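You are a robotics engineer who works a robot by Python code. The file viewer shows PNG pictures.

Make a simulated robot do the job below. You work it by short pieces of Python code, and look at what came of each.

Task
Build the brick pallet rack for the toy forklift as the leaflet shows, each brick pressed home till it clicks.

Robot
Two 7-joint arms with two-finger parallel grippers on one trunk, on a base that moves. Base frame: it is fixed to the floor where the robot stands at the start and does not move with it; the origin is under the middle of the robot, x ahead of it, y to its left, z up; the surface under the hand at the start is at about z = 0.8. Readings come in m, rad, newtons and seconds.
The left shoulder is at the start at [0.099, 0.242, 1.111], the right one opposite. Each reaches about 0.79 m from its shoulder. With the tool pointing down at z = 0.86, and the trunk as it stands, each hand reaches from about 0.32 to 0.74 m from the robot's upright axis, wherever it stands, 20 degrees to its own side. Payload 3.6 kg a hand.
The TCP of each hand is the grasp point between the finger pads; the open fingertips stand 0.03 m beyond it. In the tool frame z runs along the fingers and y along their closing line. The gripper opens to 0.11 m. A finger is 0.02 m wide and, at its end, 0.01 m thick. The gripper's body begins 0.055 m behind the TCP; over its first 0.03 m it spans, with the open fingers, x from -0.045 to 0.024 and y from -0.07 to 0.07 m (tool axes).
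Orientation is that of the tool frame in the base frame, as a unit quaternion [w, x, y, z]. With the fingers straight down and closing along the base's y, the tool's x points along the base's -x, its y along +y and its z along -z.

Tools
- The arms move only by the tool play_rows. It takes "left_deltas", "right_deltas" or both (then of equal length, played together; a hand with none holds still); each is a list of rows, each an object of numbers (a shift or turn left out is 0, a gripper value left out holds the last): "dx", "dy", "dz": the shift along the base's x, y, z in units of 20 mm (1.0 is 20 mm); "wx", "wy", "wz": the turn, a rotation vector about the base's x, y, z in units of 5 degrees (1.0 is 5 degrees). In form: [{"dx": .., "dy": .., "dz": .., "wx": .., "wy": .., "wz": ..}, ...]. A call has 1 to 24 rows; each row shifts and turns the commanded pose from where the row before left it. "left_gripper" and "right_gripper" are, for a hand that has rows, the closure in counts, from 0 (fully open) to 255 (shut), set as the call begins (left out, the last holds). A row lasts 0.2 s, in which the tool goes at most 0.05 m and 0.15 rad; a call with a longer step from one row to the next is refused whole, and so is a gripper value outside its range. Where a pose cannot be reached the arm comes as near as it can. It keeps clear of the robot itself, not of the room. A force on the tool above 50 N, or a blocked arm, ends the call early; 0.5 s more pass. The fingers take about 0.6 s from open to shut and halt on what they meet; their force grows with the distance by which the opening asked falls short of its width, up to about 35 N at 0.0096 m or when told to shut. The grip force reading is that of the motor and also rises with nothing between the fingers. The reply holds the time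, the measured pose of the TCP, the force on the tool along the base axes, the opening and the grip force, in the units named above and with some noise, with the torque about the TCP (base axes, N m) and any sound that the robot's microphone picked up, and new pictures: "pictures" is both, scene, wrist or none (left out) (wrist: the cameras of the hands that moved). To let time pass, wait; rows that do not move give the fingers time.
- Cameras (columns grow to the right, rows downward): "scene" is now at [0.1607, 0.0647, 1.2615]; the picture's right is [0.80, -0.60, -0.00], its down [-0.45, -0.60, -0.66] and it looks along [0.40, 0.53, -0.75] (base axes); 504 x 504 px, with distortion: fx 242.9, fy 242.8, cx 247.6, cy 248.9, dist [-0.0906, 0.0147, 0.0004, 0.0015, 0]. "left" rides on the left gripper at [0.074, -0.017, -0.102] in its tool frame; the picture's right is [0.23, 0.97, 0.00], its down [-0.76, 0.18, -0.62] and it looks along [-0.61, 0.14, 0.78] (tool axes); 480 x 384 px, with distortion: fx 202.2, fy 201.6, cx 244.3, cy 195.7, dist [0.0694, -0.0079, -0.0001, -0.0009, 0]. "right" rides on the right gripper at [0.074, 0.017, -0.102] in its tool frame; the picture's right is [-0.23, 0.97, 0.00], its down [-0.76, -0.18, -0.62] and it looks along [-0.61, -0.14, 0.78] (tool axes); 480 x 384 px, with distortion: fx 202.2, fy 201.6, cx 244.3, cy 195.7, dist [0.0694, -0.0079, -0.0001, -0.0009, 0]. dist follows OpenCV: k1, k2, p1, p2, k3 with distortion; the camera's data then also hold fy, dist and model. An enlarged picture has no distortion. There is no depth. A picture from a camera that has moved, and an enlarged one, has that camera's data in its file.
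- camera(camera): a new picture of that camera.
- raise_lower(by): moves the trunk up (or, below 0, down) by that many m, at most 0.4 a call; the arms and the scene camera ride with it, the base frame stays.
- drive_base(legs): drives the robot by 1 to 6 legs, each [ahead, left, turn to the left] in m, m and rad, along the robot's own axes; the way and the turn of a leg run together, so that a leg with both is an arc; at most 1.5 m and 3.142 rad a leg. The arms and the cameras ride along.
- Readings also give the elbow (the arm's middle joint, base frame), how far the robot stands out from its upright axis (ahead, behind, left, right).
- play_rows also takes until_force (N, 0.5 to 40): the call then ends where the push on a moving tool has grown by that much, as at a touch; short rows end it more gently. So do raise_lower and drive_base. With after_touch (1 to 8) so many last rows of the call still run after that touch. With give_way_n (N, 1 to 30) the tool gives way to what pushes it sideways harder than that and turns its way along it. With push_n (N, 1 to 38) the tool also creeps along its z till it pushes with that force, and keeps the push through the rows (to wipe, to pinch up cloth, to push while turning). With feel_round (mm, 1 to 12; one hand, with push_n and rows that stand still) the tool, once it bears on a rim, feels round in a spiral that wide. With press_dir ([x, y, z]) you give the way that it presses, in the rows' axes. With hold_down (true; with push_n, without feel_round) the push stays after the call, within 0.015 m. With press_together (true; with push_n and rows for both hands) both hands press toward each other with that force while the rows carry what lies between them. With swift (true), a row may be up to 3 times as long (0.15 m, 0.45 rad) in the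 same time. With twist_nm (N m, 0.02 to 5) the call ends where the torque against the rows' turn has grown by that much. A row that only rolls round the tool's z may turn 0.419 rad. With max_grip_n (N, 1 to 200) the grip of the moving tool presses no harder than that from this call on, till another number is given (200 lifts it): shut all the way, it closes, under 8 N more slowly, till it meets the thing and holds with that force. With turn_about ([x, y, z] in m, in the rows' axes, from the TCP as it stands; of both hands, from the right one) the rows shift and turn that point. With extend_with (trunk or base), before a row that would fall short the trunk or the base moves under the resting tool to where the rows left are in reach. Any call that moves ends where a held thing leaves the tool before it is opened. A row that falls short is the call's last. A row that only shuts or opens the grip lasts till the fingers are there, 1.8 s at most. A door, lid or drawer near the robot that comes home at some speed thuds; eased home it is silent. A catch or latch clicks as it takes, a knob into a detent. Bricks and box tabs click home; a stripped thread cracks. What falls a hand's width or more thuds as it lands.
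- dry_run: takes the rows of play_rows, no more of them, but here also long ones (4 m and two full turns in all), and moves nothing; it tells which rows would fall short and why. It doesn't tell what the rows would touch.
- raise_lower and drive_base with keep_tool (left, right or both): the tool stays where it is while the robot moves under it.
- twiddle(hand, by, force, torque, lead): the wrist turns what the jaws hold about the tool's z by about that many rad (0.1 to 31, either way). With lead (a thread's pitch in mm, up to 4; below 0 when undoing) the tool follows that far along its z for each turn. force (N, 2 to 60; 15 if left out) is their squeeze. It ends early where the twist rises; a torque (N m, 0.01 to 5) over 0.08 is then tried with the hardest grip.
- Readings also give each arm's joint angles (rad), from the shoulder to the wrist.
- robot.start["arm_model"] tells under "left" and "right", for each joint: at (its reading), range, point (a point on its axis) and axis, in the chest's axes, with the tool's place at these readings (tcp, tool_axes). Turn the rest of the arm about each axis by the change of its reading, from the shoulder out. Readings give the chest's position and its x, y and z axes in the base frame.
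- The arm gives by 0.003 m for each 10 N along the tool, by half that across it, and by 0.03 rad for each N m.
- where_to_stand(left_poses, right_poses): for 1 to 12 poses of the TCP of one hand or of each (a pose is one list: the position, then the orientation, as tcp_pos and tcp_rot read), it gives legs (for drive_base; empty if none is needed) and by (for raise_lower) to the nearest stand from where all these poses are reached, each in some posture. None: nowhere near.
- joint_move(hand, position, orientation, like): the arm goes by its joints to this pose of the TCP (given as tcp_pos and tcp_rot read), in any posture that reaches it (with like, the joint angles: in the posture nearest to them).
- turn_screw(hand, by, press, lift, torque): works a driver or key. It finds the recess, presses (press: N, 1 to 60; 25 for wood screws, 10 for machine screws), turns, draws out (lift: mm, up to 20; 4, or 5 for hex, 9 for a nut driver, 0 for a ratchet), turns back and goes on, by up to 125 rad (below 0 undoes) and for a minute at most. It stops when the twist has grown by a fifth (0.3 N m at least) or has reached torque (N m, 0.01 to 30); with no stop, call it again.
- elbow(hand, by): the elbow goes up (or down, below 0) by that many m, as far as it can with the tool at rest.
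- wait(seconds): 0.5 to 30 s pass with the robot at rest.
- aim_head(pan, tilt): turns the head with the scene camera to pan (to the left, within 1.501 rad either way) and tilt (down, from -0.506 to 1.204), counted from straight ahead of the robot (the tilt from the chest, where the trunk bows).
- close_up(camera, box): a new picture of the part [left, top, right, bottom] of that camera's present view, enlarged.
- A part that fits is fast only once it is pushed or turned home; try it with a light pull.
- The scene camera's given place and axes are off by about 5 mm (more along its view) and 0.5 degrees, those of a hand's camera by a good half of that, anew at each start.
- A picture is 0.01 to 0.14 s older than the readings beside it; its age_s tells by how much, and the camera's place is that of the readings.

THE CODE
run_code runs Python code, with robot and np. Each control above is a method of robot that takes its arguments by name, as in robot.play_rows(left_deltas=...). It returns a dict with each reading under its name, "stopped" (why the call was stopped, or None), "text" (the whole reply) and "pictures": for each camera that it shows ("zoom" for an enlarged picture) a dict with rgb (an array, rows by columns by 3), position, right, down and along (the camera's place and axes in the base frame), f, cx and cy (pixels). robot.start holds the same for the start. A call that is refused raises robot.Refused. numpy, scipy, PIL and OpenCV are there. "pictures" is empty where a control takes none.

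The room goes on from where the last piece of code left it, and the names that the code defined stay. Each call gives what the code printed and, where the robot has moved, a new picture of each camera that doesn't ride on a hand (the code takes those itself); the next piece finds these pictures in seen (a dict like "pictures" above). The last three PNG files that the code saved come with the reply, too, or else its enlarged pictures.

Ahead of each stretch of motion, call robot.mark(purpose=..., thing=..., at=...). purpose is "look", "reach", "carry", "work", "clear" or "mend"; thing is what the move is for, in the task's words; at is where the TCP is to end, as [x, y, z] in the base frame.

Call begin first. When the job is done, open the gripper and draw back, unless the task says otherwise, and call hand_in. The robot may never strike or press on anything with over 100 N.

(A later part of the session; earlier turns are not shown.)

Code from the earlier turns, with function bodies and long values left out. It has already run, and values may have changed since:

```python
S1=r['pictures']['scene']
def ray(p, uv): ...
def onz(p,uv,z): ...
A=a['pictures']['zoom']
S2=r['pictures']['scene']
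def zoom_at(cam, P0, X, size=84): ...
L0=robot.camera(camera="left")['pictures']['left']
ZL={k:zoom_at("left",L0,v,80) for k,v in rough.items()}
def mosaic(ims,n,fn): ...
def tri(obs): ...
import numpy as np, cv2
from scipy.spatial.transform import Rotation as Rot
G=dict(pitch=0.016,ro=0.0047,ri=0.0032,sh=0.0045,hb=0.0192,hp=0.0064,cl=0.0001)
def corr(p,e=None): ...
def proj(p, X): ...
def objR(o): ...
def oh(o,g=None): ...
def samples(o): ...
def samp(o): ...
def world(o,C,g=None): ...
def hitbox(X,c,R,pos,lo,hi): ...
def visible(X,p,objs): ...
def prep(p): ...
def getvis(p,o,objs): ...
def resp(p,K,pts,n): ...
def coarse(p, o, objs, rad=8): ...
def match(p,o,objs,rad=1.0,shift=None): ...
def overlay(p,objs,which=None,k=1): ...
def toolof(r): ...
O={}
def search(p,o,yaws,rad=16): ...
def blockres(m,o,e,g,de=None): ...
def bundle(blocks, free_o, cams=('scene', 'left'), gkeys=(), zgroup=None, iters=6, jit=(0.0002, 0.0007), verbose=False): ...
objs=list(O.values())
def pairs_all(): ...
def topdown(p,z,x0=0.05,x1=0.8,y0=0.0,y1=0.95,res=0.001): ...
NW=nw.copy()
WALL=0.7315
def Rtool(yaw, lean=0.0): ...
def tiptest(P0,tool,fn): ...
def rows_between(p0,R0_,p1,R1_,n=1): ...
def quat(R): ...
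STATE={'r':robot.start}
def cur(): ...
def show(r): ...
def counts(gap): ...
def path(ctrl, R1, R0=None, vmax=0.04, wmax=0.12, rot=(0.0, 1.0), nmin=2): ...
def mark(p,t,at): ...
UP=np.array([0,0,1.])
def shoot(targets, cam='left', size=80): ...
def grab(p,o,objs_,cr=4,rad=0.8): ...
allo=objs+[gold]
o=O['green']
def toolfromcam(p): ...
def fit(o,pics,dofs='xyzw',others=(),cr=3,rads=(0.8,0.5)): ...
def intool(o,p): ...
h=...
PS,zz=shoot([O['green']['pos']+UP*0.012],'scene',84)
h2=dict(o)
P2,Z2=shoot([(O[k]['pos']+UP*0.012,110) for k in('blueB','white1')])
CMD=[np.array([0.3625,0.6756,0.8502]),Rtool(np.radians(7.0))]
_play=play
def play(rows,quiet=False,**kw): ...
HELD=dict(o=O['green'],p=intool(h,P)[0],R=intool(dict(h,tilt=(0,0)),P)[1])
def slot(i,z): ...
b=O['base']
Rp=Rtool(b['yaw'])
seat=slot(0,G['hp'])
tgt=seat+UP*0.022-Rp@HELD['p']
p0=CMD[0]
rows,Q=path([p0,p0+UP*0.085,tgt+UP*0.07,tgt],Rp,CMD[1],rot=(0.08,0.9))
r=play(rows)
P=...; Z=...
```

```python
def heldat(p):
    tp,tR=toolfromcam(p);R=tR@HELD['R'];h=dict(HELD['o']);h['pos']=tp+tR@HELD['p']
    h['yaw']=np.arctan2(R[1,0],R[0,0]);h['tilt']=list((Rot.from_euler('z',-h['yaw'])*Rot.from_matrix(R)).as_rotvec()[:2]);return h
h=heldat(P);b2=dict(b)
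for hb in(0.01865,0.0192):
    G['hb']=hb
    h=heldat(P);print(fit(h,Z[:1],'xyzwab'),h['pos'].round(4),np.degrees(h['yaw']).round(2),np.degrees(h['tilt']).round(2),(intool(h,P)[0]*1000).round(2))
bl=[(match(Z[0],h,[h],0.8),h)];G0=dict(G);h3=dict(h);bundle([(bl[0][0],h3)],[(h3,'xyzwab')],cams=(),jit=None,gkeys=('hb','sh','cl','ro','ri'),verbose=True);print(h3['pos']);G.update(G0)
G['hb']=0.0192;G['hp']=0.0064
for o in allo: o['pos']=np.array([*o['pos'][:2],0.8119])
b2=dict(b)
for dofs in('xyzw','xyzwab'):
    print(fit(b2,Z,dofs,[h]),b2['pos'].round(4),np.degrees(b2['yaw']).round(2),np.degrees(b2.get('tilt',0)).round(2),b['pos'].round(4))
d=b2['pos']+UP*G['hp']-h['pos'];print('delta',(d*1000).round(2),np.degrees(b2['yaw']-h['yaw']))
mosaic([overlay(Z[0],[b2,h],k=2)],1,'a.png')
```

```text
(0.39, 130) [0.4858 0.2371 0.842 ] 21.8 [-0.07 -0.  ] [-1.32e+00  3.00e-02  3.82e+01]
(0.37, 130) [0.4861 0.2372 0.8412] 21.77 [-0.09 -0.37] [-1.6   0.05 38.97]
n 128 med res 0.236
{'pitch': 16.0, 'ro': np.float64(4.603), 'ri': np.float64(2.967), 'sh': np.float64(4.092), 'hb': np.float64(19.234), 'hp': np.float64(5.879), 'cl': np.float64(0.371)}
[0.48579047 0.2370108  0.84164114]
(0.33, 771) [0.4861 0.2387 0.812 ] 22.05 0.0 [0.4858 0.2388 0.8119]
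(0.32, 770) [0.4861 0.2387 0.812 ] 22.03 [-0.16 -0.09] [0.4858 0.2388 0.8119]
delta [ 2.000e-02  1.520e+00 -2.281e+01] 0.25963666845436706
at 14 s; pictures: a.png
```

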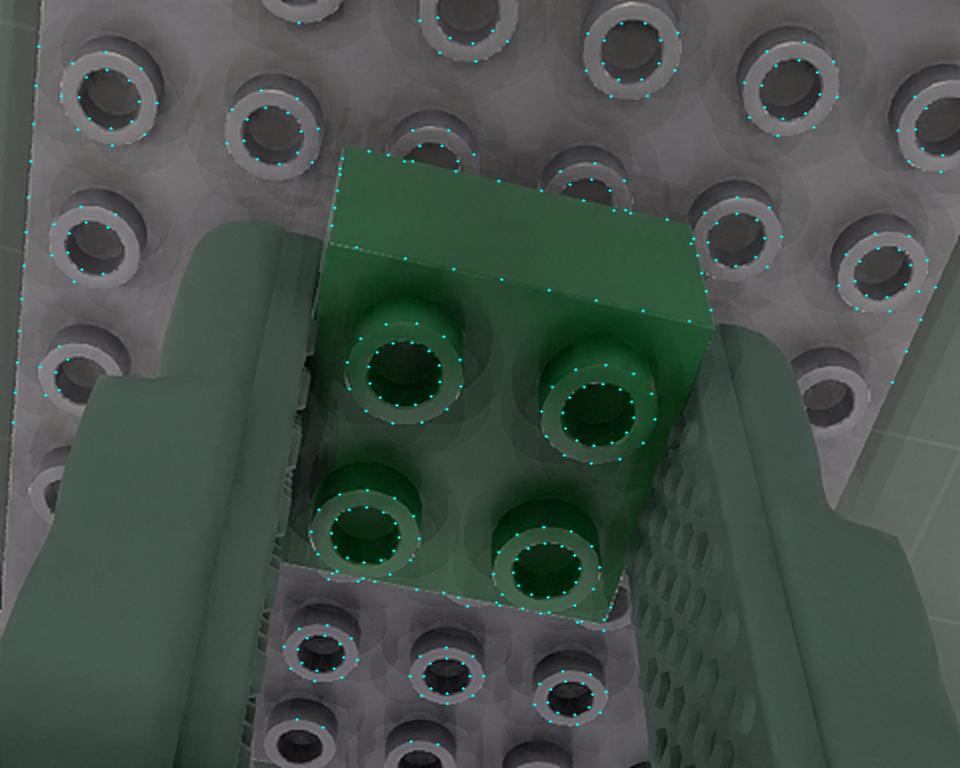

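```python
G.update(ri=0.00295,sh=0.0041,cl=0.0003)
h=heldat(P);fit(h,Z[:1],'xyzwab');b2=dict(b);fit(b2,Z,'xyzw',[h]);b.update(b2)
d=slot(0,G['hp'])-h['pos'];dyaw=b['yaw']-h['yaw'];print(d*1000,np.degrees(dyaw),intool(h,P)[0]*1000)
HELD.update(p=intool(h,P)[0],R=intool(h,P)[1])
seatTCP=cur()[0]+d;print('seat tcp',seatTCP)
def row(d,wz=0.): return dict(dx=float(d[0]/0.02),dy=float(d[1]/0.02),dz=float(d[2]/0.02),wz=float(wz/np.radians(5)))
mark('carry','green brick',seatTCP)
dz=d[2]+0.007
rows=[row([d[0]*.6,d[1]*.6,dz*.3],dyaw*.6),row([d[0]*.4,d[1]*.4,dz*.45],dyaw*.4),row([0,0,dz*.25])]
r=play(rows)
P,Z=shoot([(cur()[0]+cur()[1]@[0,0,0.025],96),slot(-3,0.01),slot(-2,0.01)+objR(b)@[0,0.03,0],slot(-2,0.01)+objR(b)@[0,-0.03,0]])
h=heldat(P);print(fit(h,Z[:1],'xyzwab'),intool(h,P)[0]*1000);b2=dict(b);print(fit(b2,Z,'xyzw',[h]),b2['pos']-b['pos'])
d=b2['pos']+UP*G['hp']-h['pos'];print('delta',(d*1000).round(2),np.degrees(b2['yaw']-h['yaw']),np.degrees(h['tilt']))
mosaic([overlay(Z[0],[b2,h],k=2)],1,'a.png')
```

```text
[  0.12885259   1.62431991 -22.95450689] 0.24597045281660398 [-1.44552480e+00  2.04532946e-02  3.87636783e+01]
seat tcp [0.48392885 0.23782432 0.85494549]
t 15.2 tcp [0.4855 0.2368 0.8611] ypr [22.15 -0.23 -0.04] F [0.5, -0.3, 0.4] M [-0.03, 0.0, 0.0] gap 0.0301 gf 35.0 stop None
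   > left joints allow a turn about the tool's z of: [5.411, -0.873]
(0.33, 143) [-1.47647011e+00  7.55623547e-03  3.85691393e+01]
(0.24, 657) [-0.00122778 -0.00030995  0.00103482]
delta [-0.06 -0.04 -6.61] -0.2291195502176153 [ 0.00098972 -0.31967281]
at 15 s; pictures: scene, a.png
```

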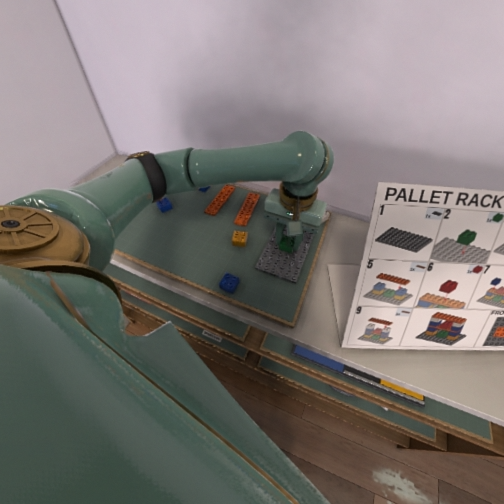

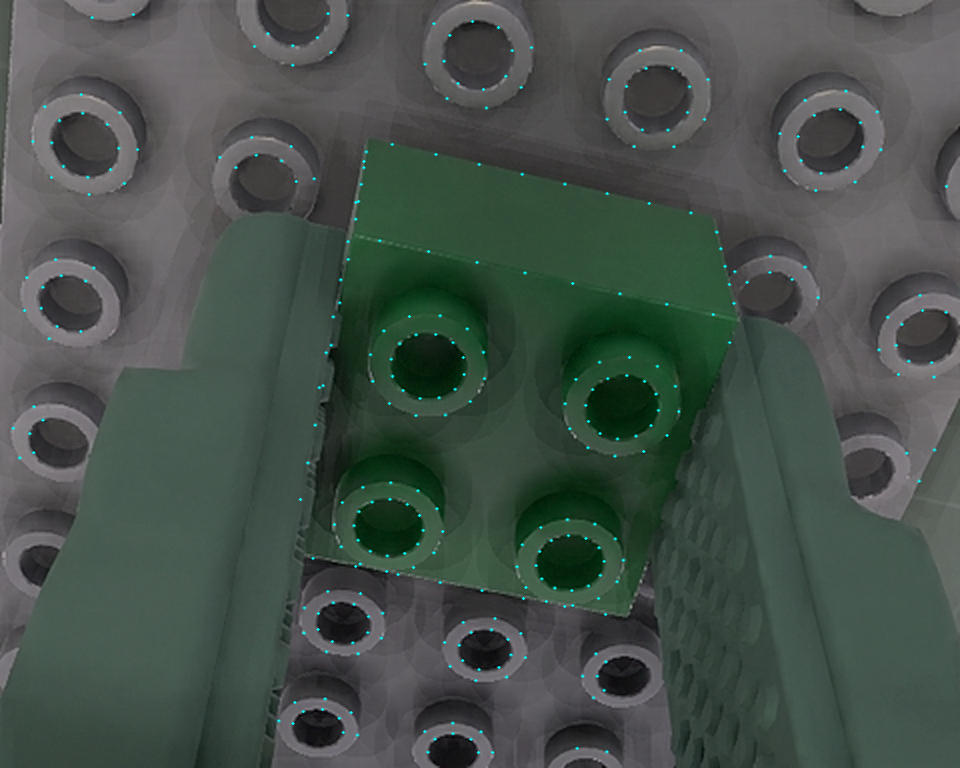

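```python
z0=cur()[0][2]
mark('work','green brick',cur()[0]+d)
r=play([row([0,0,-0.0015])]*7,until_force=5);print('down',z0-cur()[0][2])
def measure(seatf,others=(),extra=None,save=None,size=96):
    b=O['base']
    P,Z=shoot([(cur()[0]+cur()[1]@[0,0,0.025],size)]+(extra or [slot(-3,0.01)]))
    h=heldat(P);f1=fit(h,Z[:1],'xyzwab');b2=dict(b);f2=fit(b2,Z,'xyzw',[h]+list(others))
    d=b2['pos']+objR(b2)@seatf-h['pos'];print(f1,f2,'intool',(intool(h,P)[0]*1000).round(2),'delta',(d*1000).round(2),np.degrees(b2['yaw']-h['yaw']).round(2),np.degrees(h['tilt']).round(2),'base',((b2['pos']-b['pos'])*1000).round(1))
    if save: mosaic([overlay(Z[0],[b2,h]+list(others),k=2)],1,save)
    return d,h,b2
_=measure([0,0,G['hp']])
```

```text
t 16.7 tcp [0.4851 0.2391 0.8581] ypr [ 2.215e+01 -1.100e-01 -2.000e-02] F [-1.4, -0.8, 2.0] M [-0.03, 0.04, -0.03] gap 0.0301 gf 34.7 stop stopped in row 5 (left hand): the force on the tool changed by as much as was asked; the commanded pose now lies on the row's line, as far along as the tool got
   > left joints allow a turn about the tool's z of: [5.411, -0.873]
   > stopped in row 5 (left hand): the force on the tool changed by as much as was asked; the commanded pose now lies on the row's line, as far along as the tool got
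down 0.0030000000000000027
(0.3, 132) (0.26, 314) intool [-1.32 -0.1  38.44] delta [-0.13  0.01 -3.2 ] 0.02 [-0.23 -0.19] base [ 0.7 -0.7  0.4]
at 17 s; pictures: scene, 137_zoom.png, 138_zoom.png
```

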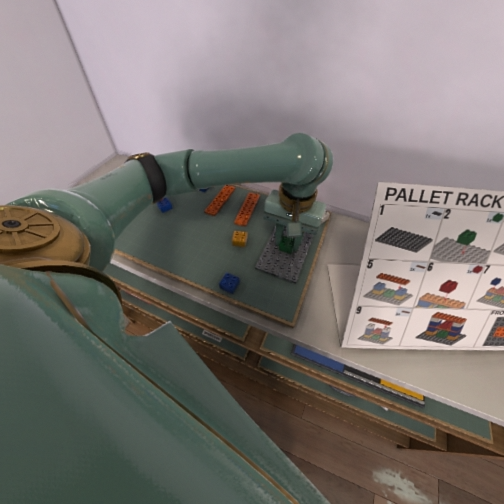

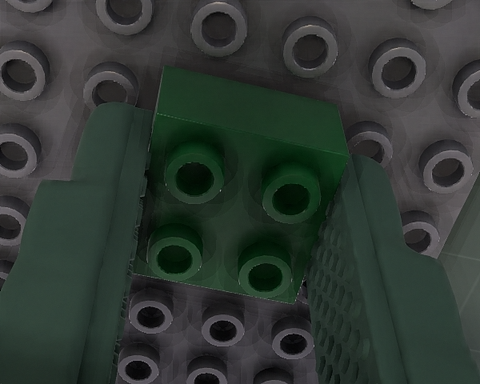

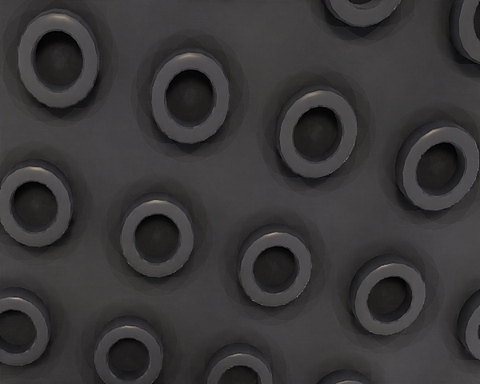

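```python
r=play([{}]*6,push_n=25)
_=measure([0,0,G['hp']],save='a.png')
```

```text
t 18.1 tcp [0.4845 0.2382 0.8545] ypr [22.15 -0.32 -0.18] F [-0.9, 1.8, 25.4] M [0.09, 0.2, -0.04] gap 0.0301 gf 34.9 stop None
   > left joints allow a turn about the tool's z of: [5.411, -0.873]
   > heard: click
(0.31, 130) (0.26, 307) intool [-1.23e+00 -1.00e-02  3.84e+01] delta [-0.05 -0.05  0.01] -0.13 [-0.03 -0.22] base [ 0.2  0.2 -0.1]
at 18 s; pictures: scene, a.png
```

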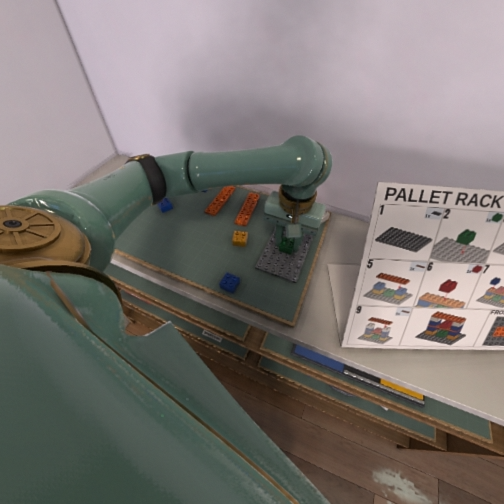

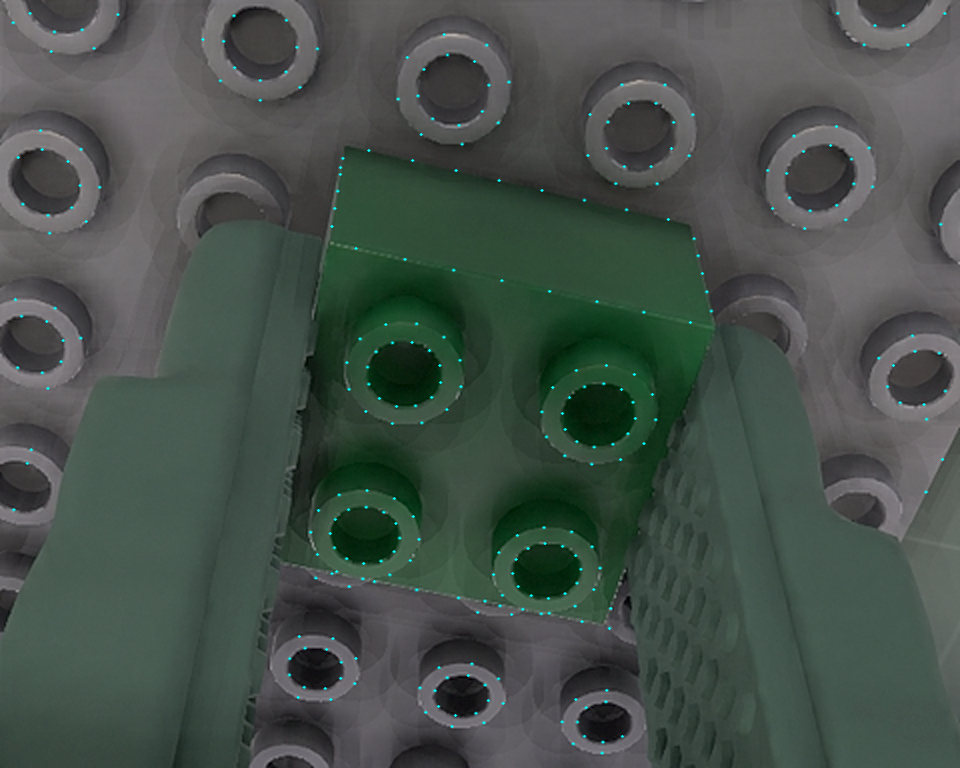

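```python
src4=r'''
SLOT={}
def place_model(k,i,z):
    SLOT[k]=(i,z);sync()
def sync():
    for k,(i,z) in SLOT.items(): O[k].update(pos=slot(i,z),yaw=O['base']['yaw'],tilt=(0,0))
def boxpts(lo,hi,st=0.005):
    g=[np.linspace(a,b,max(2,int((b-a)/st)+2)) for a,b in zip(lo,hi)]
    X=np.stack(np.meshgrid(*g,indexing='ij'),-1).reshape(-1,3)
    return X[((X==lo)|(X==hi)).any(1)]
def sdbox(X,o):
    A=(X-o['pos'])@objR(o);H=oh(o)+G['sh'];A=A-[0,0,H/2]
    q=np.abs(A)-[o['n'][0]*.008,o['n'][1]*.008,H/2]
    return np.linalg.norm(np.maximum(q,0),axis=1)+np.minimum(q.max(1),0)
def poses_of(rows,sub=4):
    p,R=CMD[0].copy(),CMD[1].copy();out=[(p,R)]
    for q in rows:
        d=0.02*np.array([q.get(k,0) for k in('dx','dy','dz')]);w=np.radians(5)*np.array([q.get(k,0) for k in('wx','wy','wz')])
        for i in range(sub): p=p+d/sub;R=Rot.from_rotvec(w/sub).as_matrix()@R;out.append((p,R))
    return out
def clearance(rows,gap,held=None,skip=0.0):
    F=np.vstack([boxpts([-.01,gap/2,0.01],[.01,gap/2+.01,.03]),boxpts([-.01,-gap/2-.01,.01],[.01,-gap/2,.03]),boxpts([-.011,gap/2,-.055],[.011,gap/2+.016,.01]),boxpts([-.011,-gap/2-.016,-.055],[.011,-gap/2,.01])])
    B=np.vstack([boxpts([-.045,-.07,-.115],[.026,.07,-.055],.012),boxpts([.055,-.04,-.135],[.105,.005,-.09],.012),boxpts([-.05,-.05,-.24],[.05,.05,-.115],.015)])
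    Hh=None
    if held:
        o=held['o'];Hh=boxpts([-o['n'][0]*.008,-o['n'][1]*.008,0],[o['n'][0]*.008,o['n'][1]*.008,oh(o)])@held['R'].T+held['p']
    res={}
    def up(k,v): res[k]=min(res.get(k,9),v)
    for p,R in poses_of(rows):
        for nm,X in(('fing',F),('body',B),('held',Hh)):
            if X is None: continue
            W=X@R.T+p;up(nm+'-wall',WALL-(W@NW).max())
            if nm=='body': up('body-leaflet',np.min(np.linalg.norm(W[:,None]-LEAF[None],axis=2)))
            for k,o in O.items():
                if held and o is held['o']: continue
                if np.linalg.norm((o['pos']-p)[:2])<0.2: up(nm+'-'+k,sdbox(W,o).min())
    return {k:round(float(v)*1000,1) for k,v in sorted(res.items(),key=lambda x:x[1]) if v<0.04 and (v<0.02 or 'body' in k)}
def arc(tgt,R1,up0,up1,top=None,rot=(0.1,0.9),back0=None,back1=None):
    p0=CMD[0];top=max(p0[2]+up0,tgt[2]+up1)+0.015 if top is None else top
    a=p0+UP*up0;b=tgt+UP*up1
    a2=np.array([a[0],a[1],top]);b2=np.array([b[0],b[1],top])
    return path([p0,a,a2+(b2-a2)*0.12,a2+(b2-a2)*0.88,b,tgt],R1,CMD[1],rot=rot)
def recheck(keys=None,verbose=True):
    # the scene camera: do the loose parts still lie where they did?
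    keys=[k for k in O if k not in SLOT and k!='base'] if keys is None else keys
    PS,zz=shoot([O[k]['pos']+UP*0.012 for k in keys],'scene',84);out={}
    for k,z in zip(keys,zz):
        c=coarse(z,O[k],objs,6);out[k]=None if c is None else (c[0].tolist(),round(float(c[1]),3))
    if verbose: print(out)
    return zz
def lookat(k):
    o=O[k];X=[o['pos']+UP*0.012] if o['kind']=='b' else [o['pos']+objR(o)@[x,0,0.008] for x in(-0.04,0.0,0.03)]
    P,Z=shoot([(x,88) for x in X]);t=dict(o);c=coarse(Z[0],t,[t],4);f=fit(t,Z,'xyzw',[x for x in objs if x is not o],cr=4)
    print(k,'score',c[1].round(4),f,'off',((t['pos']-o['pos'])*1000).round(1),np.degrees(t['yaw']-o['yaw']).round(2),'intool',(intool(t,P)[0]*1000).round(1))
    ok=c[1]>0.018 and f is not None and f[0]<0.6 and np.linalg.norm(t['pos']-o['pos'])<0.005
    return ok,t,P,Z
def relmove(P,t,want,lean=0.):
    # the shift and turn that bring the part to 'want' (tool frame), from one picture
    tp,tR=toolfromcam(P);R1=Rtool(t['yaw'],lean)
    return t['pos']-R1@want-tp,R1
'''
exec(src4)
S1['cam']='scene';S2['cam']='scene'
lt=tri([(corr(A|{'cam':'scene'}),(31,143)),(corr(S2),(378,182.5))]);print(lt)
LEAF=np.vstack([np.linspace([0.50,0.13,1.06],[0.39,0.03,0.8],30),np.linspace([0.50,0.13,1.06],[0.79,-0.185,1.06],40),np.linspace([0.50,0.13,1.06],[0.53,0.15,0.8],20)])
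place_model('green',0,G['hp'])
r=robot.wait(seconds=0.5);STATE['r']=r;show(r)
zz=recheck()
```

```text
(array([0.50964531, 0.12347102, 1.05725607]), [np.float64(0.0004), np.float64(0.0004)])
t 18.6 tcp [0.4845 0.2382 0.8545] ypr [22.15 -0.32 -0.18] F [-0.8, 1.5, 24.2] M [0.04, 0.26, 0.0] gap 0.0301 gf 35.0 stop None
{'white1': ([-1.0, -9.0], 0.003), 'blueA': ([10.0, -12.0], 0.004), 'blueB': ([0.0, 0.0], 0.024), 'yel1': ([10.0, -11.0], 0.004), 'blueC': ([0.0, 1.0], 0.005), 'or1': ([-1.0, -1.0], 0.028), 'or2': ([0.0, -1.0], 0.03), 'yel2': ([-1.0, 0.0], 0.029), 'blueD': ([-1.0, 0.0], 0.027), 'red': None, 'white2': None}
at 19 s; pictures: scene, 155_zoom.png, 156_zoom.png, 157_zoom.png
```

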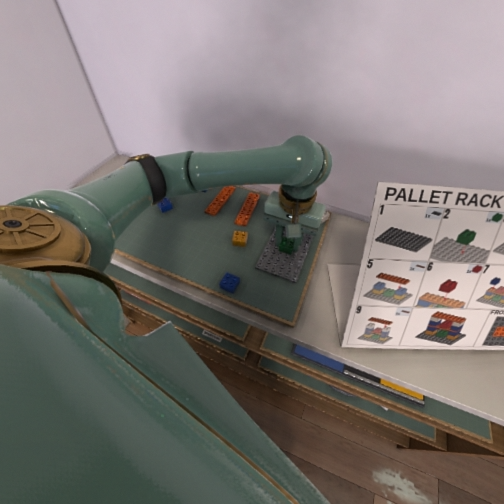

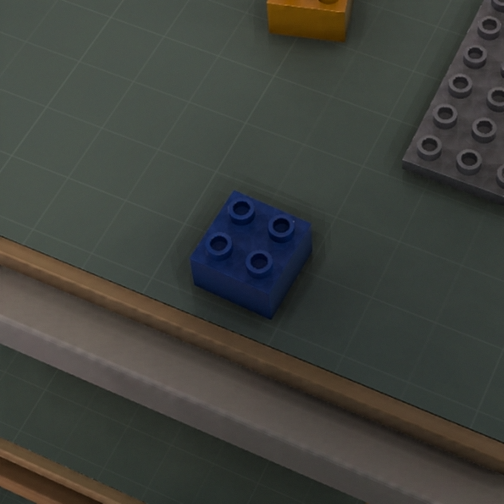

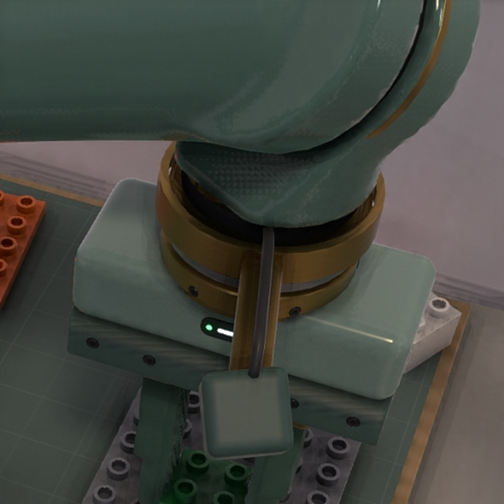

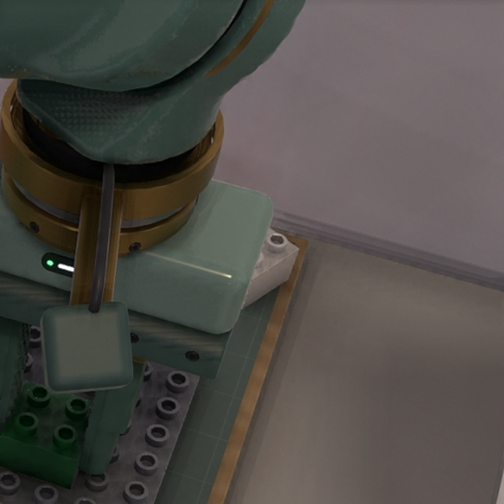

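```python
mark('clear','green brick',cur()[0])
r=play([row([0,0,0.003])])
```

```text
t 19.1 tcp [0.4845 0.2382 0.8545] ypr [22.15 -0.32 -0.18] F [1.2, 1.3, 16.5] M [0.05, 0.11, 0.0] gap 0.0301 gf 34.8 stop None
   > left joints allow a turn about the tool's z of: [5.411, -0.873]
at 19 s; pictures: scene
```

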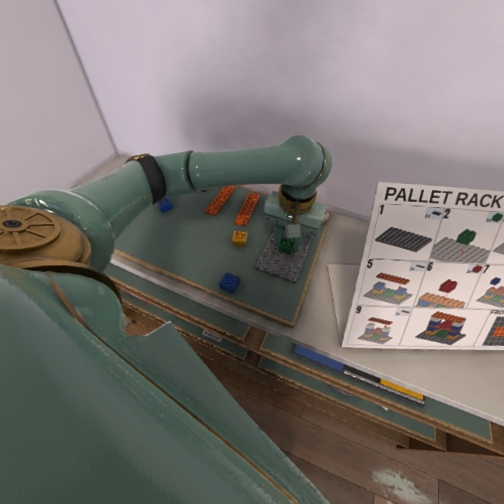

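```python
OPEN=0.052
r=play([row([0,0,0.0052])])
r=play([{}],left_gripper=counts(OPEN))
CMD[0],CMD[1]=cur()[0].copy(),cur()[1].copy()
WANT=np.array([0,0,0.0375])
def reach(k,name,lean=0.,want=WANT,up0=0.025,hover=0.028,dry=False,**kw):
    o=O[k];R1=Rtool(o['yaw'],lean);g=o['pos']-R1@want;tgt=g+UP*hover
    rows,Q=arc(tgt,R1,up0,0.008,**kw)
    rows2=rows+[row(-UP*hover)]
    c=clearance(rows2,OPEN);dr=robot.dry_run(left_deltas=rows2)['text'];print(len(rows),c,dr)
    if dry or 'every row' not in dr or min([v for kk,v in c.items()]+[99])<3: return None
    mark('reach',name,g);return play(rows)
r=reach('yel2','yellow brick')
ok,t,P,Z=lookat('yel2');print(ok,relmove(P,t,WANT)[0])
mosaic([P['rgb'],overlay(Z[0],[t])],2,'a.png')
```

```text
t 19.5 tcp [0.4845 0.2381 0.8545] ypr [22.15 -0.32 -0.18] F [-1.6, 1.6, 5.6] M [-0.06, 0.05, 0.01] gap 0.0301 gf 34.9 stop None
   > left joints allow a turn about the tool's z of: [5.411, -0.873]
t 20.6 tcp [0.4849 0.238  0.8549] ypr [22.37 -0.22 -0.04] F [0.2, 0.1, 1.7] M [-0.02, -0.01, 0.0] gap 0.0525 gf 0.0 stop None
   > left joints allow a turn about the tool's z of: [5.411, -0.873]
8 {'fing-base': 2.2, 'fing-green': 8.6, 'fing-yel2': 10.0, 'body-leaflet': 31.8} every row is in reach
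yel2 score 0.028 (0.16, 155) off [-0.2 -0.8  1.5] 0.04 intool [ 19.8 112.2  45.1]
True [-0.06065064  0.09644835 -0.00767406]
at 21 s; pictures: scene, a.png
```

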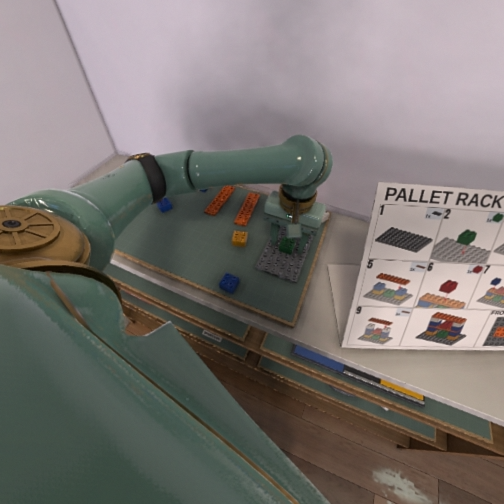

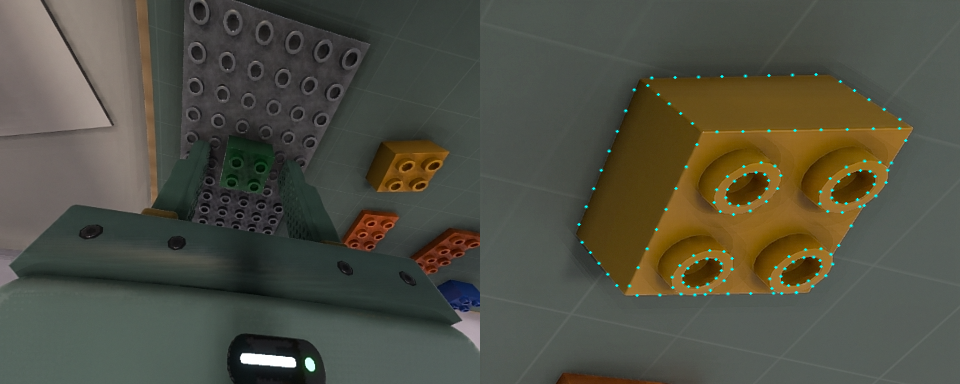

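```python
def reach(k,name,lean=0.,want=WANT,up0=0.025,hover=0.028,dry=False,**kw):
    o=O[k];R1=Rtool(o['yaw'],lean);g=o['pos']-R1@want-UP*0.0015;tgt=g+UP*hover
    rows,Q=arc(tgt,R1,up0,0.008,**kw)
    rows2=rows+[row(-UP*hover)]
    c=clearance(rows2,OPEN);c0=clearance([],OPEN);dr=robot.dry_run(left_deltas=rows2)['text'];print(len(rows),c,dr)
    bad=[kk for kk,v in c.items() if v<4 and v<c0.get(kk,99)-0.3]
    if dry or 'every row' not in dr or bad: print('NOT RUN',bad);return None
    mark('reach',name,g);return play(rows)
r=reach('yel2','yellow brick')
ok,t,P,Z=lookat('yel2');print(ok,relmove(P,t,WANT)[0])
mosaic([P['rgb'],overlay(Z[0],[t])],2,'a.png')
```

```text
8 {'fing-base': 2.2, 'fing-green': 8.6, 'fing-yel2': 10.0, 'body-leaflet': 31.8} every row is in reach
t 22.6 tcp [0.4241 0.3362 0.8743] ypr [36.83 -0.11 -0.04] F [0.1, 0.8, -0.6] M [-0.01, -0.02, 0.05] gap 0.0525 gf 0.1 stop None
   > left joints allow a turn about the tool's z of: [5.585, -0.873]
yel2 score 0.0292 (0.29, 157) off [-0.2 -0.4  0.5] -0.0 intool [ 0.1 -1.1 63.1]
True [ 0.00069859 -0.00091474 -0.0255485 ]
at 23 s; pictures: scene, a.png
```

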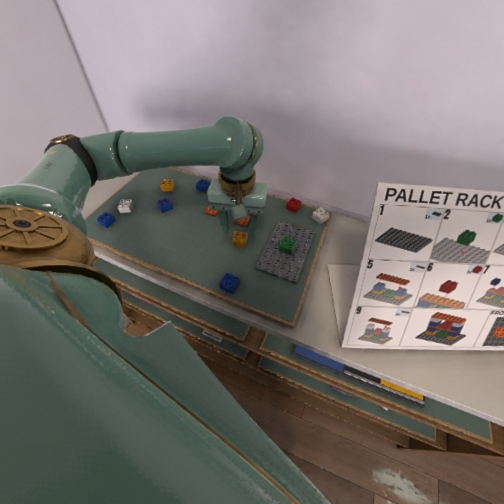

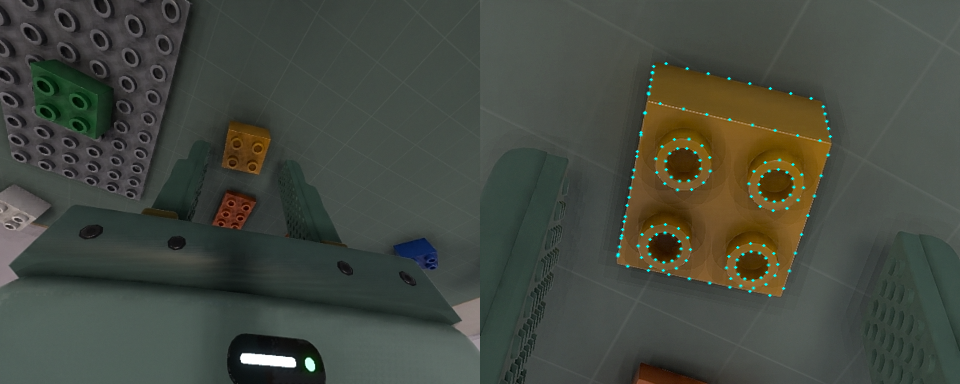

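```python
def rowsrel(d,dR,fr=(0.3,0.45,0.25),lat=(0.6,0.4,0)):
    w=Rot.from_matrix(dR).as_rotvec()/np.radians(5)
    return [dict(dx=float(d[0]*a/.02),dy=float(d[1]*a/.02),dz=float(d[2]*f/.02),wx=float(w[0]*a),wy=float(w[1]*a),wz=float(w[2]*a)) for f,a in zip(fr,lat)]
def inhand(P,Z,h):
    f=fit(h,Z,'xyzwab');p,R=intool(h,P);HELD.update(p=p,R=R)
    print('in hand',f,(p*1000).round(2),'yaw,tilt',np.degrees(h['yaw']).round(2),np.degrees(h['tilt']).round(2));return f
def heldshots(o):
    tp,tR=cur()[:2];c=tp+tR@HELD['p'];R=tR@HELD['R']
    return [(c+R@[0,0,0.014],96)] if o['kind']=='b' else [(c+R@[x,0,0.008],s) for x,s in((0,96),(-0.035,110))]
def grasp(k,name,t,P,lean=0.,want=WANT,check=False):
    d,R1=relmove(P,t,want,lean);dR=Rot.from_euler('z',t['yaw']-np.arctan2(-toolfromcam(P)[1][0,1],toolfromcam(P)[1][1,1])).as_matrix()
    O[k].update(pos=np.array([t['pos'][0],t['pos'][1],O[k]['pos'][2]]),yaw=t['yaw'])
    mark('reach',name,CMD[0]+d);r=play(rowsrel(d,dR),quiet=True)
    if r['stopped']: show(r);return False
    HELD.update(o=O[k],p=np.array(want,float),R=R1.T@objR(dict(t,tilt=(0,0))))
    if check:
        P,Z=shoot(heldshots(O[k]));inhand(P,Z,heldat(P))
    r=play([{}],left_gripper=255)
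    P,Z=shoot(heldshots(O[k]));f=inhand(P,Z,heldat(P))
    return 0.028<r['left_finger_gap']<0.033 and f is not None and f[0]<0.6
def carry(k,name,i,z,up0=0.02,hover=0.014,dry=False,**kw):
    b=O['base'];R1=objR(dict(b,tilt=(0,0)))@HELD['R'].T;g=slot(i,z)-R1@HELD['p']-UP*0.0015;tgt=g+UP*hover
    rows,Q=arc(tgt,R1,up0,0.012,**kw)
    c=clearance(rows,0.031,HELD);c0=clearance([],0.031,HELD);dr=robot.dry_run(left_deltas=rows+[row(-UP*(hover+0.008))])['text'];print(len(rows),c,dr)
    bad=[kk for kk,v in c.items() if v<5 and v<c0.get(kk,99)-0.3]
    if dry or 'every row' not in dr or bad: print('NOT RUN',bad);return None
    mark('carry',name,g);return play(rows)
def measure2(i,z,save='a.png',fitkeys=None):
    # held part and the built model in the same pictures
    o=HELD['o'];hs=heldshots(o);b=O['base'];Rb=objR(b)
    ex=[(slot(min(max(i-2.5,-4),4),0.01)+Rb@[0,y,0],100) for y in(-0.028,0.028)]+[(O[k]['pos']+UP*0.015,100) for k in(fitkeys or [])]
    P,Z=shoot(hs+ex);h=heldat(P);f=inhand(P,Z[:len(hs)],h)
    old_b=dict(b);built=[O[k] for k in SLOT]
    for it,rad in enumerate((0.8,0.6,0.5)):
        sync();ob=[b,h]+built;bl=[]
        for p in Z:
            for x in [b]+built:
                m=None
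                if it==0:
                    c=coarse(p,x,ob,3)
                    if c is not None and c[1]>0.015: m=match(p,x,ob,rad,c[0])
                else: m=match(p,x,ob,rad)
                if m:
                    if x is not b:
                        ii,zz=SLOT[x['name']];C=m['C'].copy()
                        C[:,0,0]+=ii; C[:,4,2]=(C[:,4,2]*oh(x)+zz)/oh(b);m['C']=C
                    bl.append((m,b))
        res=bundle(bl,[(b,'xyzw')],cams=(),jit=None,iters=5)[1]
    sync();d=slot(i,z)-h['pos'];dy=b['yaw']-h['yaw']
    print('model fit',round(res,2),sum(len(m['uv']) for m,_ in bl),'base off',((b['pos']-old_b['pos'])*1000).round(1),np.degrees(b['yaw']-old_b['yaw']).round(2),'| delta',(d*1000).round(2),'yaw',np.degrees(dy).round(2))
    if save: mosaic([P['rgb']]+[overlay(p,[b,h]+built) for p in Z],3,save)
    good=res<0.6 and f is not None and f[0]<0.6 and np.linalg.norm(b['pos']-old_b['pos'])<0.005
    if good:
        b['pos']=(b['pos']+old_b['pos'])/2;b['pos'][2]=0.8119
    else: b.update(old_b)
    sync()
    return good,d,dy,h
ok=grasp('yel2','yellow brick',t,P,check=True);print(ok)
if ok:
    r=carry('yel2','yellow brick',3,G['hp'])
    if r: good,d,dy,h=measure2(3,G['hp']);print(good)
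```

```text
in hand (0.29, 159) [ 0.11  0.33 37.18] yaw,tilt 37.09 [-0.04 -0.18]
t 24.1 tcp [0.4246 0.3342 0.8475] ypr [36.83 -0.07 -0.14] F [-0.2, 0.5, 2.2] M [0.03, -0.01, 0.01] gap 0.0302 gf 34.9 stop None
   > left joints allow a turn about the tool's z of: [5.411, -0.873]
in hand (0.3, 134) [-0.12 -0.1  37.8 ] yaw,tilt 37.11 [-0.05 -0.1 ]
True
8 {'held-base': 8.4, 'held-green': 12.6, 'fing-base': 16.2} every row is in reach
t 26.1 tcp [0.5297 0.2592 0.867 ] ypr [21.68  0.04 -0.23] F [0.0, -0.1, 0.2] M [0.04, 0.0, 0.01] gap 0.0302 gf 34.6 stop None
   > left joints allow a turn about the tool's z of: [5.236, -1.047]
in hand (0.28, 133) [-1.400e-01 -3.000e-02  3.786e+01] yaw,tilt 21.97 [-0.1   0.24]
model fit 0.31 687 base off [-0.5  0.7 -1.1] 0.02 | delta [  0.76  -0.64 -12.22] yaw 0.11
True
at 26 s; pictures: scene, a.png
```

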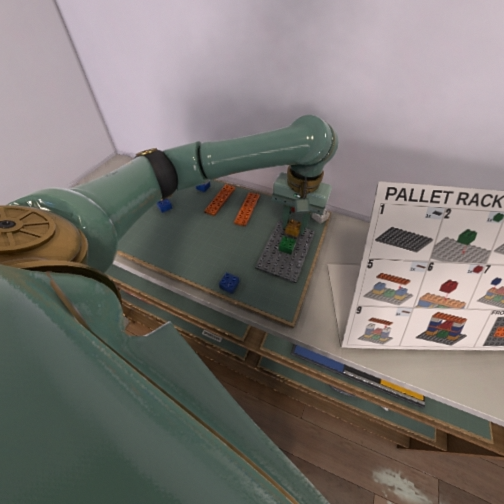

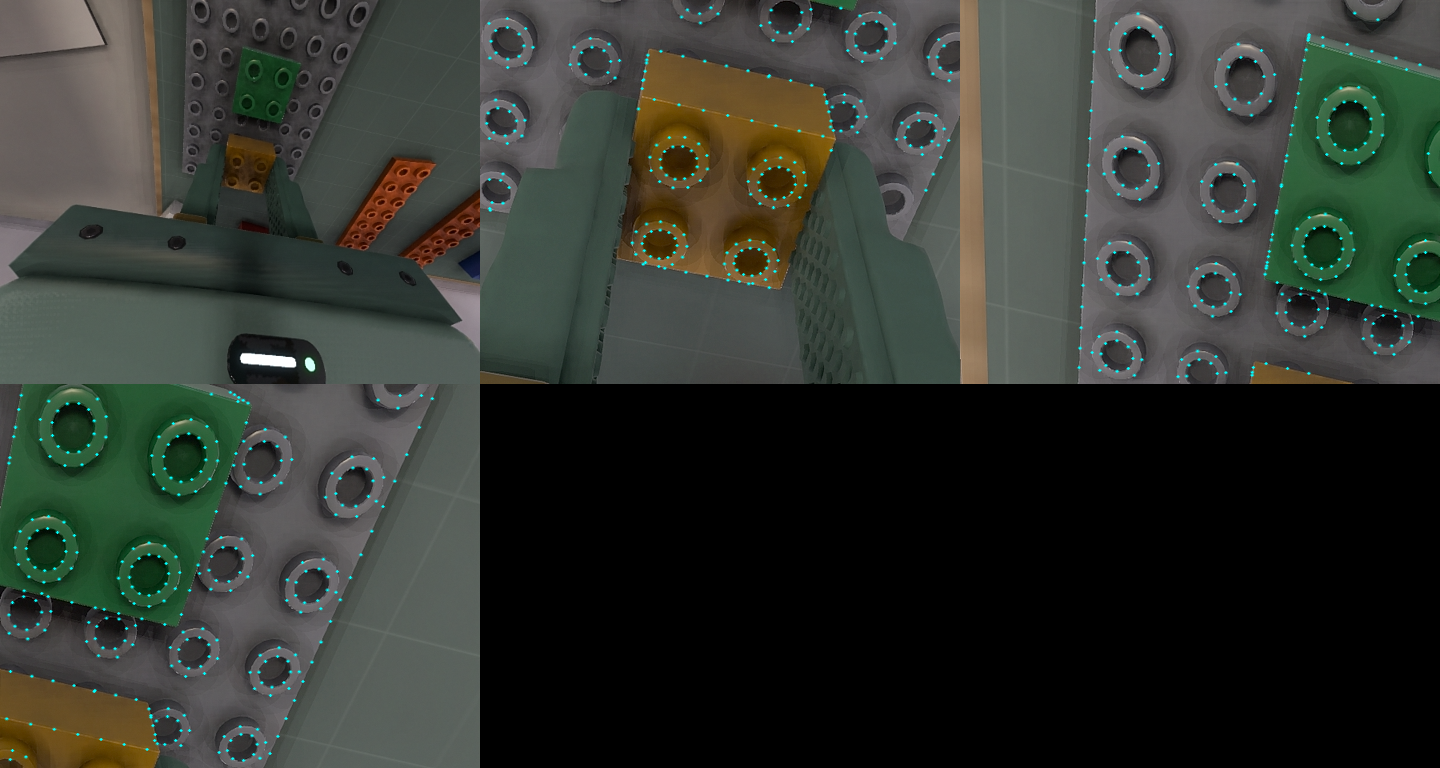

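```python
def seat(k,name,i,z,d,dy,force=25,n=5,**kw):
    g=CMD[0]+d;mark('carry',name,g+UP*0.003)
    r=play(rowsrel(d+UP*0.0032,Rot.from_euler('z',dy).as_matrix(),fr=(0.25,0.4,0.35),lat=(0.7,0.3,0)))
    if r['stopped'] or r['left_contact_force'][2]>8: return False,r
    mark('work',name,g)
    r=play([{}]*n,push_n=force,**kw)
    return 'click' in r['text'],r
def release(k,name,i,z,F):
    mark('clear',name,cur()[0])
    e=max(0,F-2)*0.00036
    r=play([row([0,0,e/2])]*2,quiet=True);print('eased',r['left_contact_force'])
    r=play([{}],left_gripper=counts(OPEN))
    CMD[0],CMD[1]=cur()[0].copy(),cur()[1].copy()
    place_model(k,i,z);HELD.clear()
clicked,r=seat('yel2','yellow brick',3,G['hp'],d,dy);F=r['left_contact_force'][2]
good,d,dy,h=measure2(3,G['hp']);print(clicked,good)
```

```text
t 27.0 tcp [0.5306 0.2567 0.8574] ypr [21.68  0.16 -0.2 ] F [0.6, -0.6, 1.1] M [0.01, -0.01, 0.02] gap 0.0302 gf 35.0 stop None
   > left joints allow a turn about the tool's z of: [5.236, -1.047]
t 28.1 tcp [0.5307 0.2563 0.8543] ypr [21.68 -0.16 -0.38] F [-1.9, 0.8, 26.8] M [0.04, 0.19, 0.03] gap 0.0302 gf 34.9 stop None
   > left joints allow a turn about the tool's z of: [5.236, -1.047]
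   > heard: click
in hand (0.27, 134) [-0.05 -0.06 37.69] yaw,tilt 21.98 [-0.21 -0.13]
model fit 0.3 627 base off [-0.2 -0.2 -0.3] -0.1 | delta [ 0.04  0.09 -0.2 ] yaw -0.01
True True
at 28 s; pictures: scene, a.png
```

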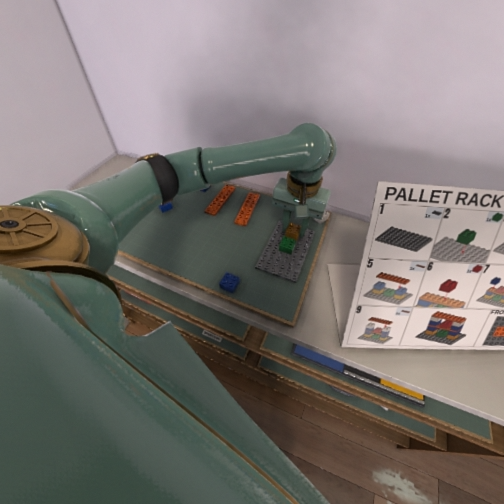

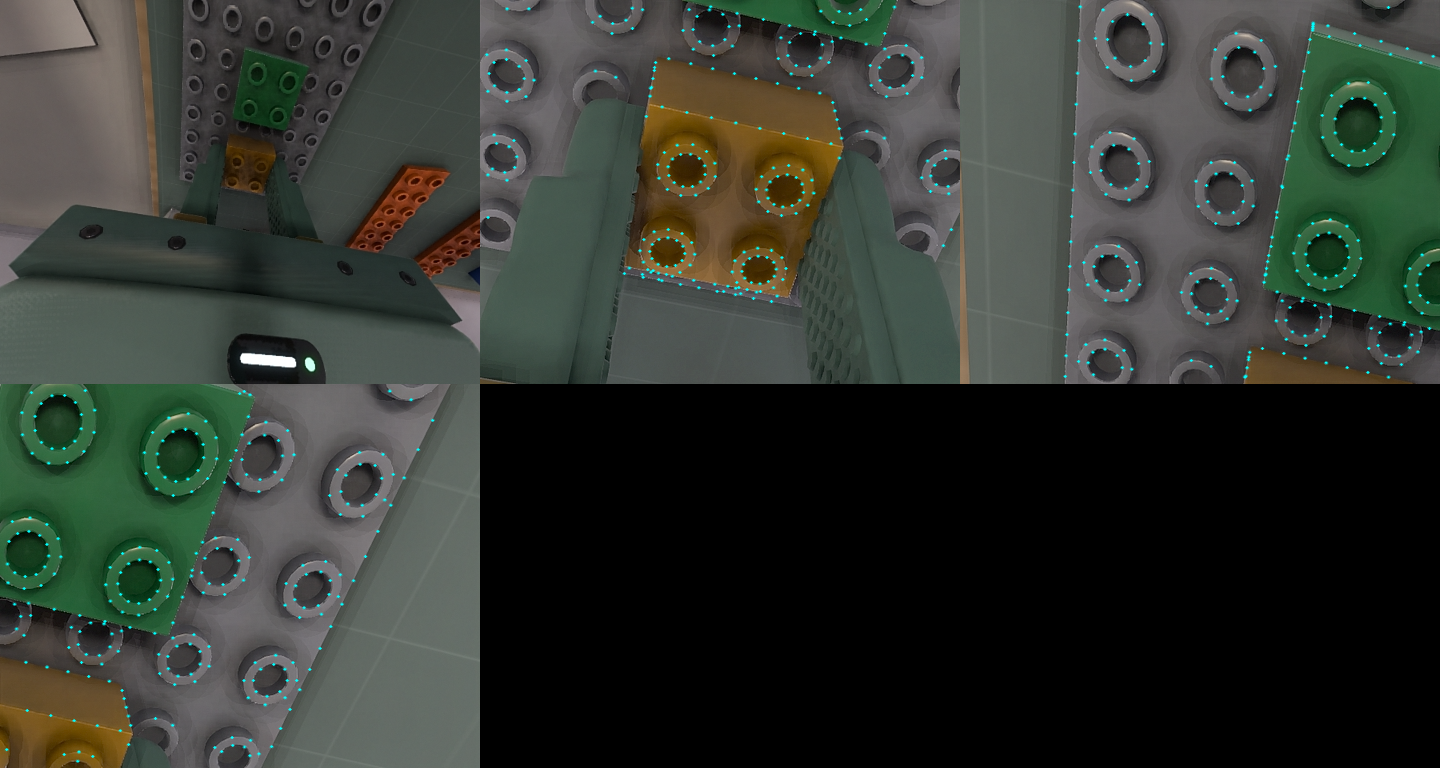

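```python
release('yel2','yellow brick',3,G['hp'],F)
r=reach('yel1','yellow brick')
if r:
    ok,t,P,Z=lookat('yel1');print(ok,relmove(P,t,WANT)[0])
    mosaic([P['rgb'],overlay(Z[0],[t])],2,'a.png')
```

```text
eased [3.3, -1.6, 5.2]
t 29.8 tcp [0.5303 0.2563 0.8544] ypr [ 2.179e+01  2.000e-02 -1.100e-01] F [0.0, 0.2, -0.1] M [0.04, -0.01, 0.0] gap 0.0524 gf 0.1 stop None
   > left joints allow a turn about the tool's z of: [5.236, -1.047]
15 {'fing-base': 1.9, 'fing-yel2': 6.1, 'fing-yel1': 10.0, 'body-wall': 33.9} every row is in reach
t 33.3 tcp [0.4126 0.6434 0.8729] ypr [ 4.944e+01  2.600e-01 -1.000e-02] F [-0.3, 0.2, 0.1] M [0.0, -0.04, 0.0] gap 0.0524 gf 0.2 stop None
   > left joints allow a turn about the tool's z of: [4.189, -1.745]
yel1 score 0.0291 (0.25, 157) off [ 0.9 -0.   0.3] -0.26 intool [-0.4 -0.1 63.3]
True [ 2.44567511e-04  1.04726006e-05 -2.57594438e-02]
at 33 s; pictures: scene, a.png
```

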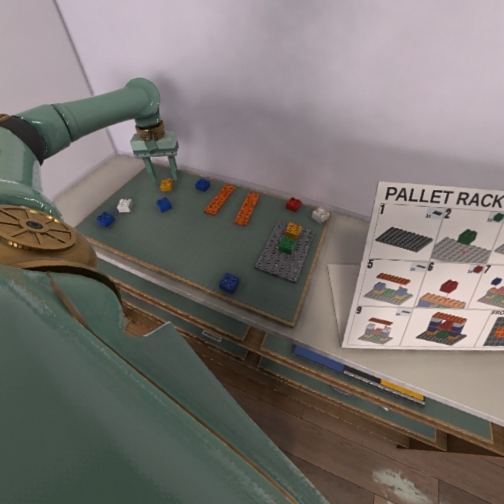

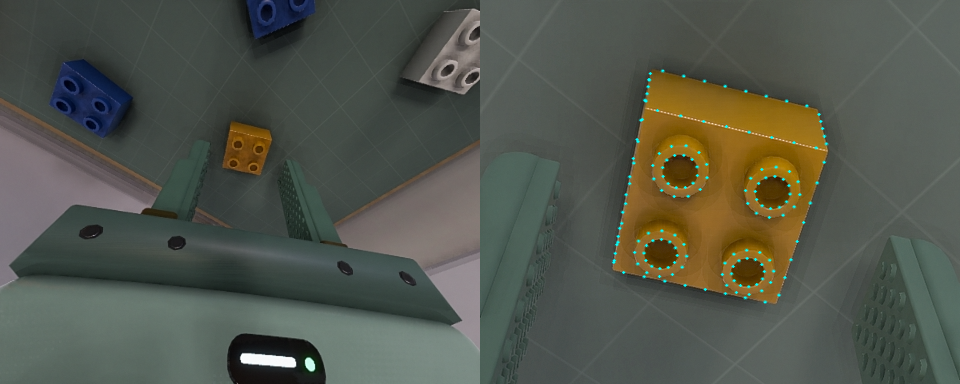

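```python
def basecheck():
    PS,zz=shoot([O['base']['pos']+UP*0.03],'scene',96);ob=[O['base']]+[O[k] for k in SLOT]
    c=coarse(zz[0],O['base'],ob,6);print('base in scene',c);return c is not None and np.abs(c[0]).max()<=4 and c[1]>0.018
ok=grasp('yel1','yellow brick',t,P);print(ok)
if ok and basecheck():
    r=carry('yel1','yellow brick',-3,G['hp'],up0=0.03)
    if r: good,d,dy,h=measure2(-3,G['hp']);print(good)
```

```text
t 34.9 tcp [0.4119 0.6432 0.8474] ypr [ 4.944e+01  2.600e-01 -1.000e-02] F [-0.5, 1.1, 0.0] M [-0.03, 0.01, 0.01] gap 0.0305 gf 35.0 stop None
   > left joints allow a turn about the tool's z of: [4.189, -1.745]
in hand (0.27, 132) [-0.57 -0.05 36.71] yaw,tilt 49.39 [-0.02 -0.43]
True
base in scene (array([ 0., -1.]), np.float64(0.029220268295502512))
16 {'held-base': 8.4, 'held-green': 11.4, 'fing-base': 15.0, 'body-leaflet': 33.0, 'body-wall': 33.9} every row is in reach
t 38.5 tcp [0.4418 0.2225 0.8651] ypr [22.04  0.79  0.15] F [0.4, -0.3, 0.1] M [0.0, 0.02, 0.01] gap 0.0305 gf 34.8 stop None
   > left joints allow a turn about the tool's z of: [5.585, -0.873]
in hand (0.34, 138) [-0.31 -0.11 36.47] yaw,tilt 22.07 [0.05 0.33]
model fit 0.2 478 base off [ 0.7 -0.1  0.4] 0.05 | delta [ -0.22  -0.53 -12.19] yaw -0.04
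True
at 39 s; pictures: scene, a.png
```

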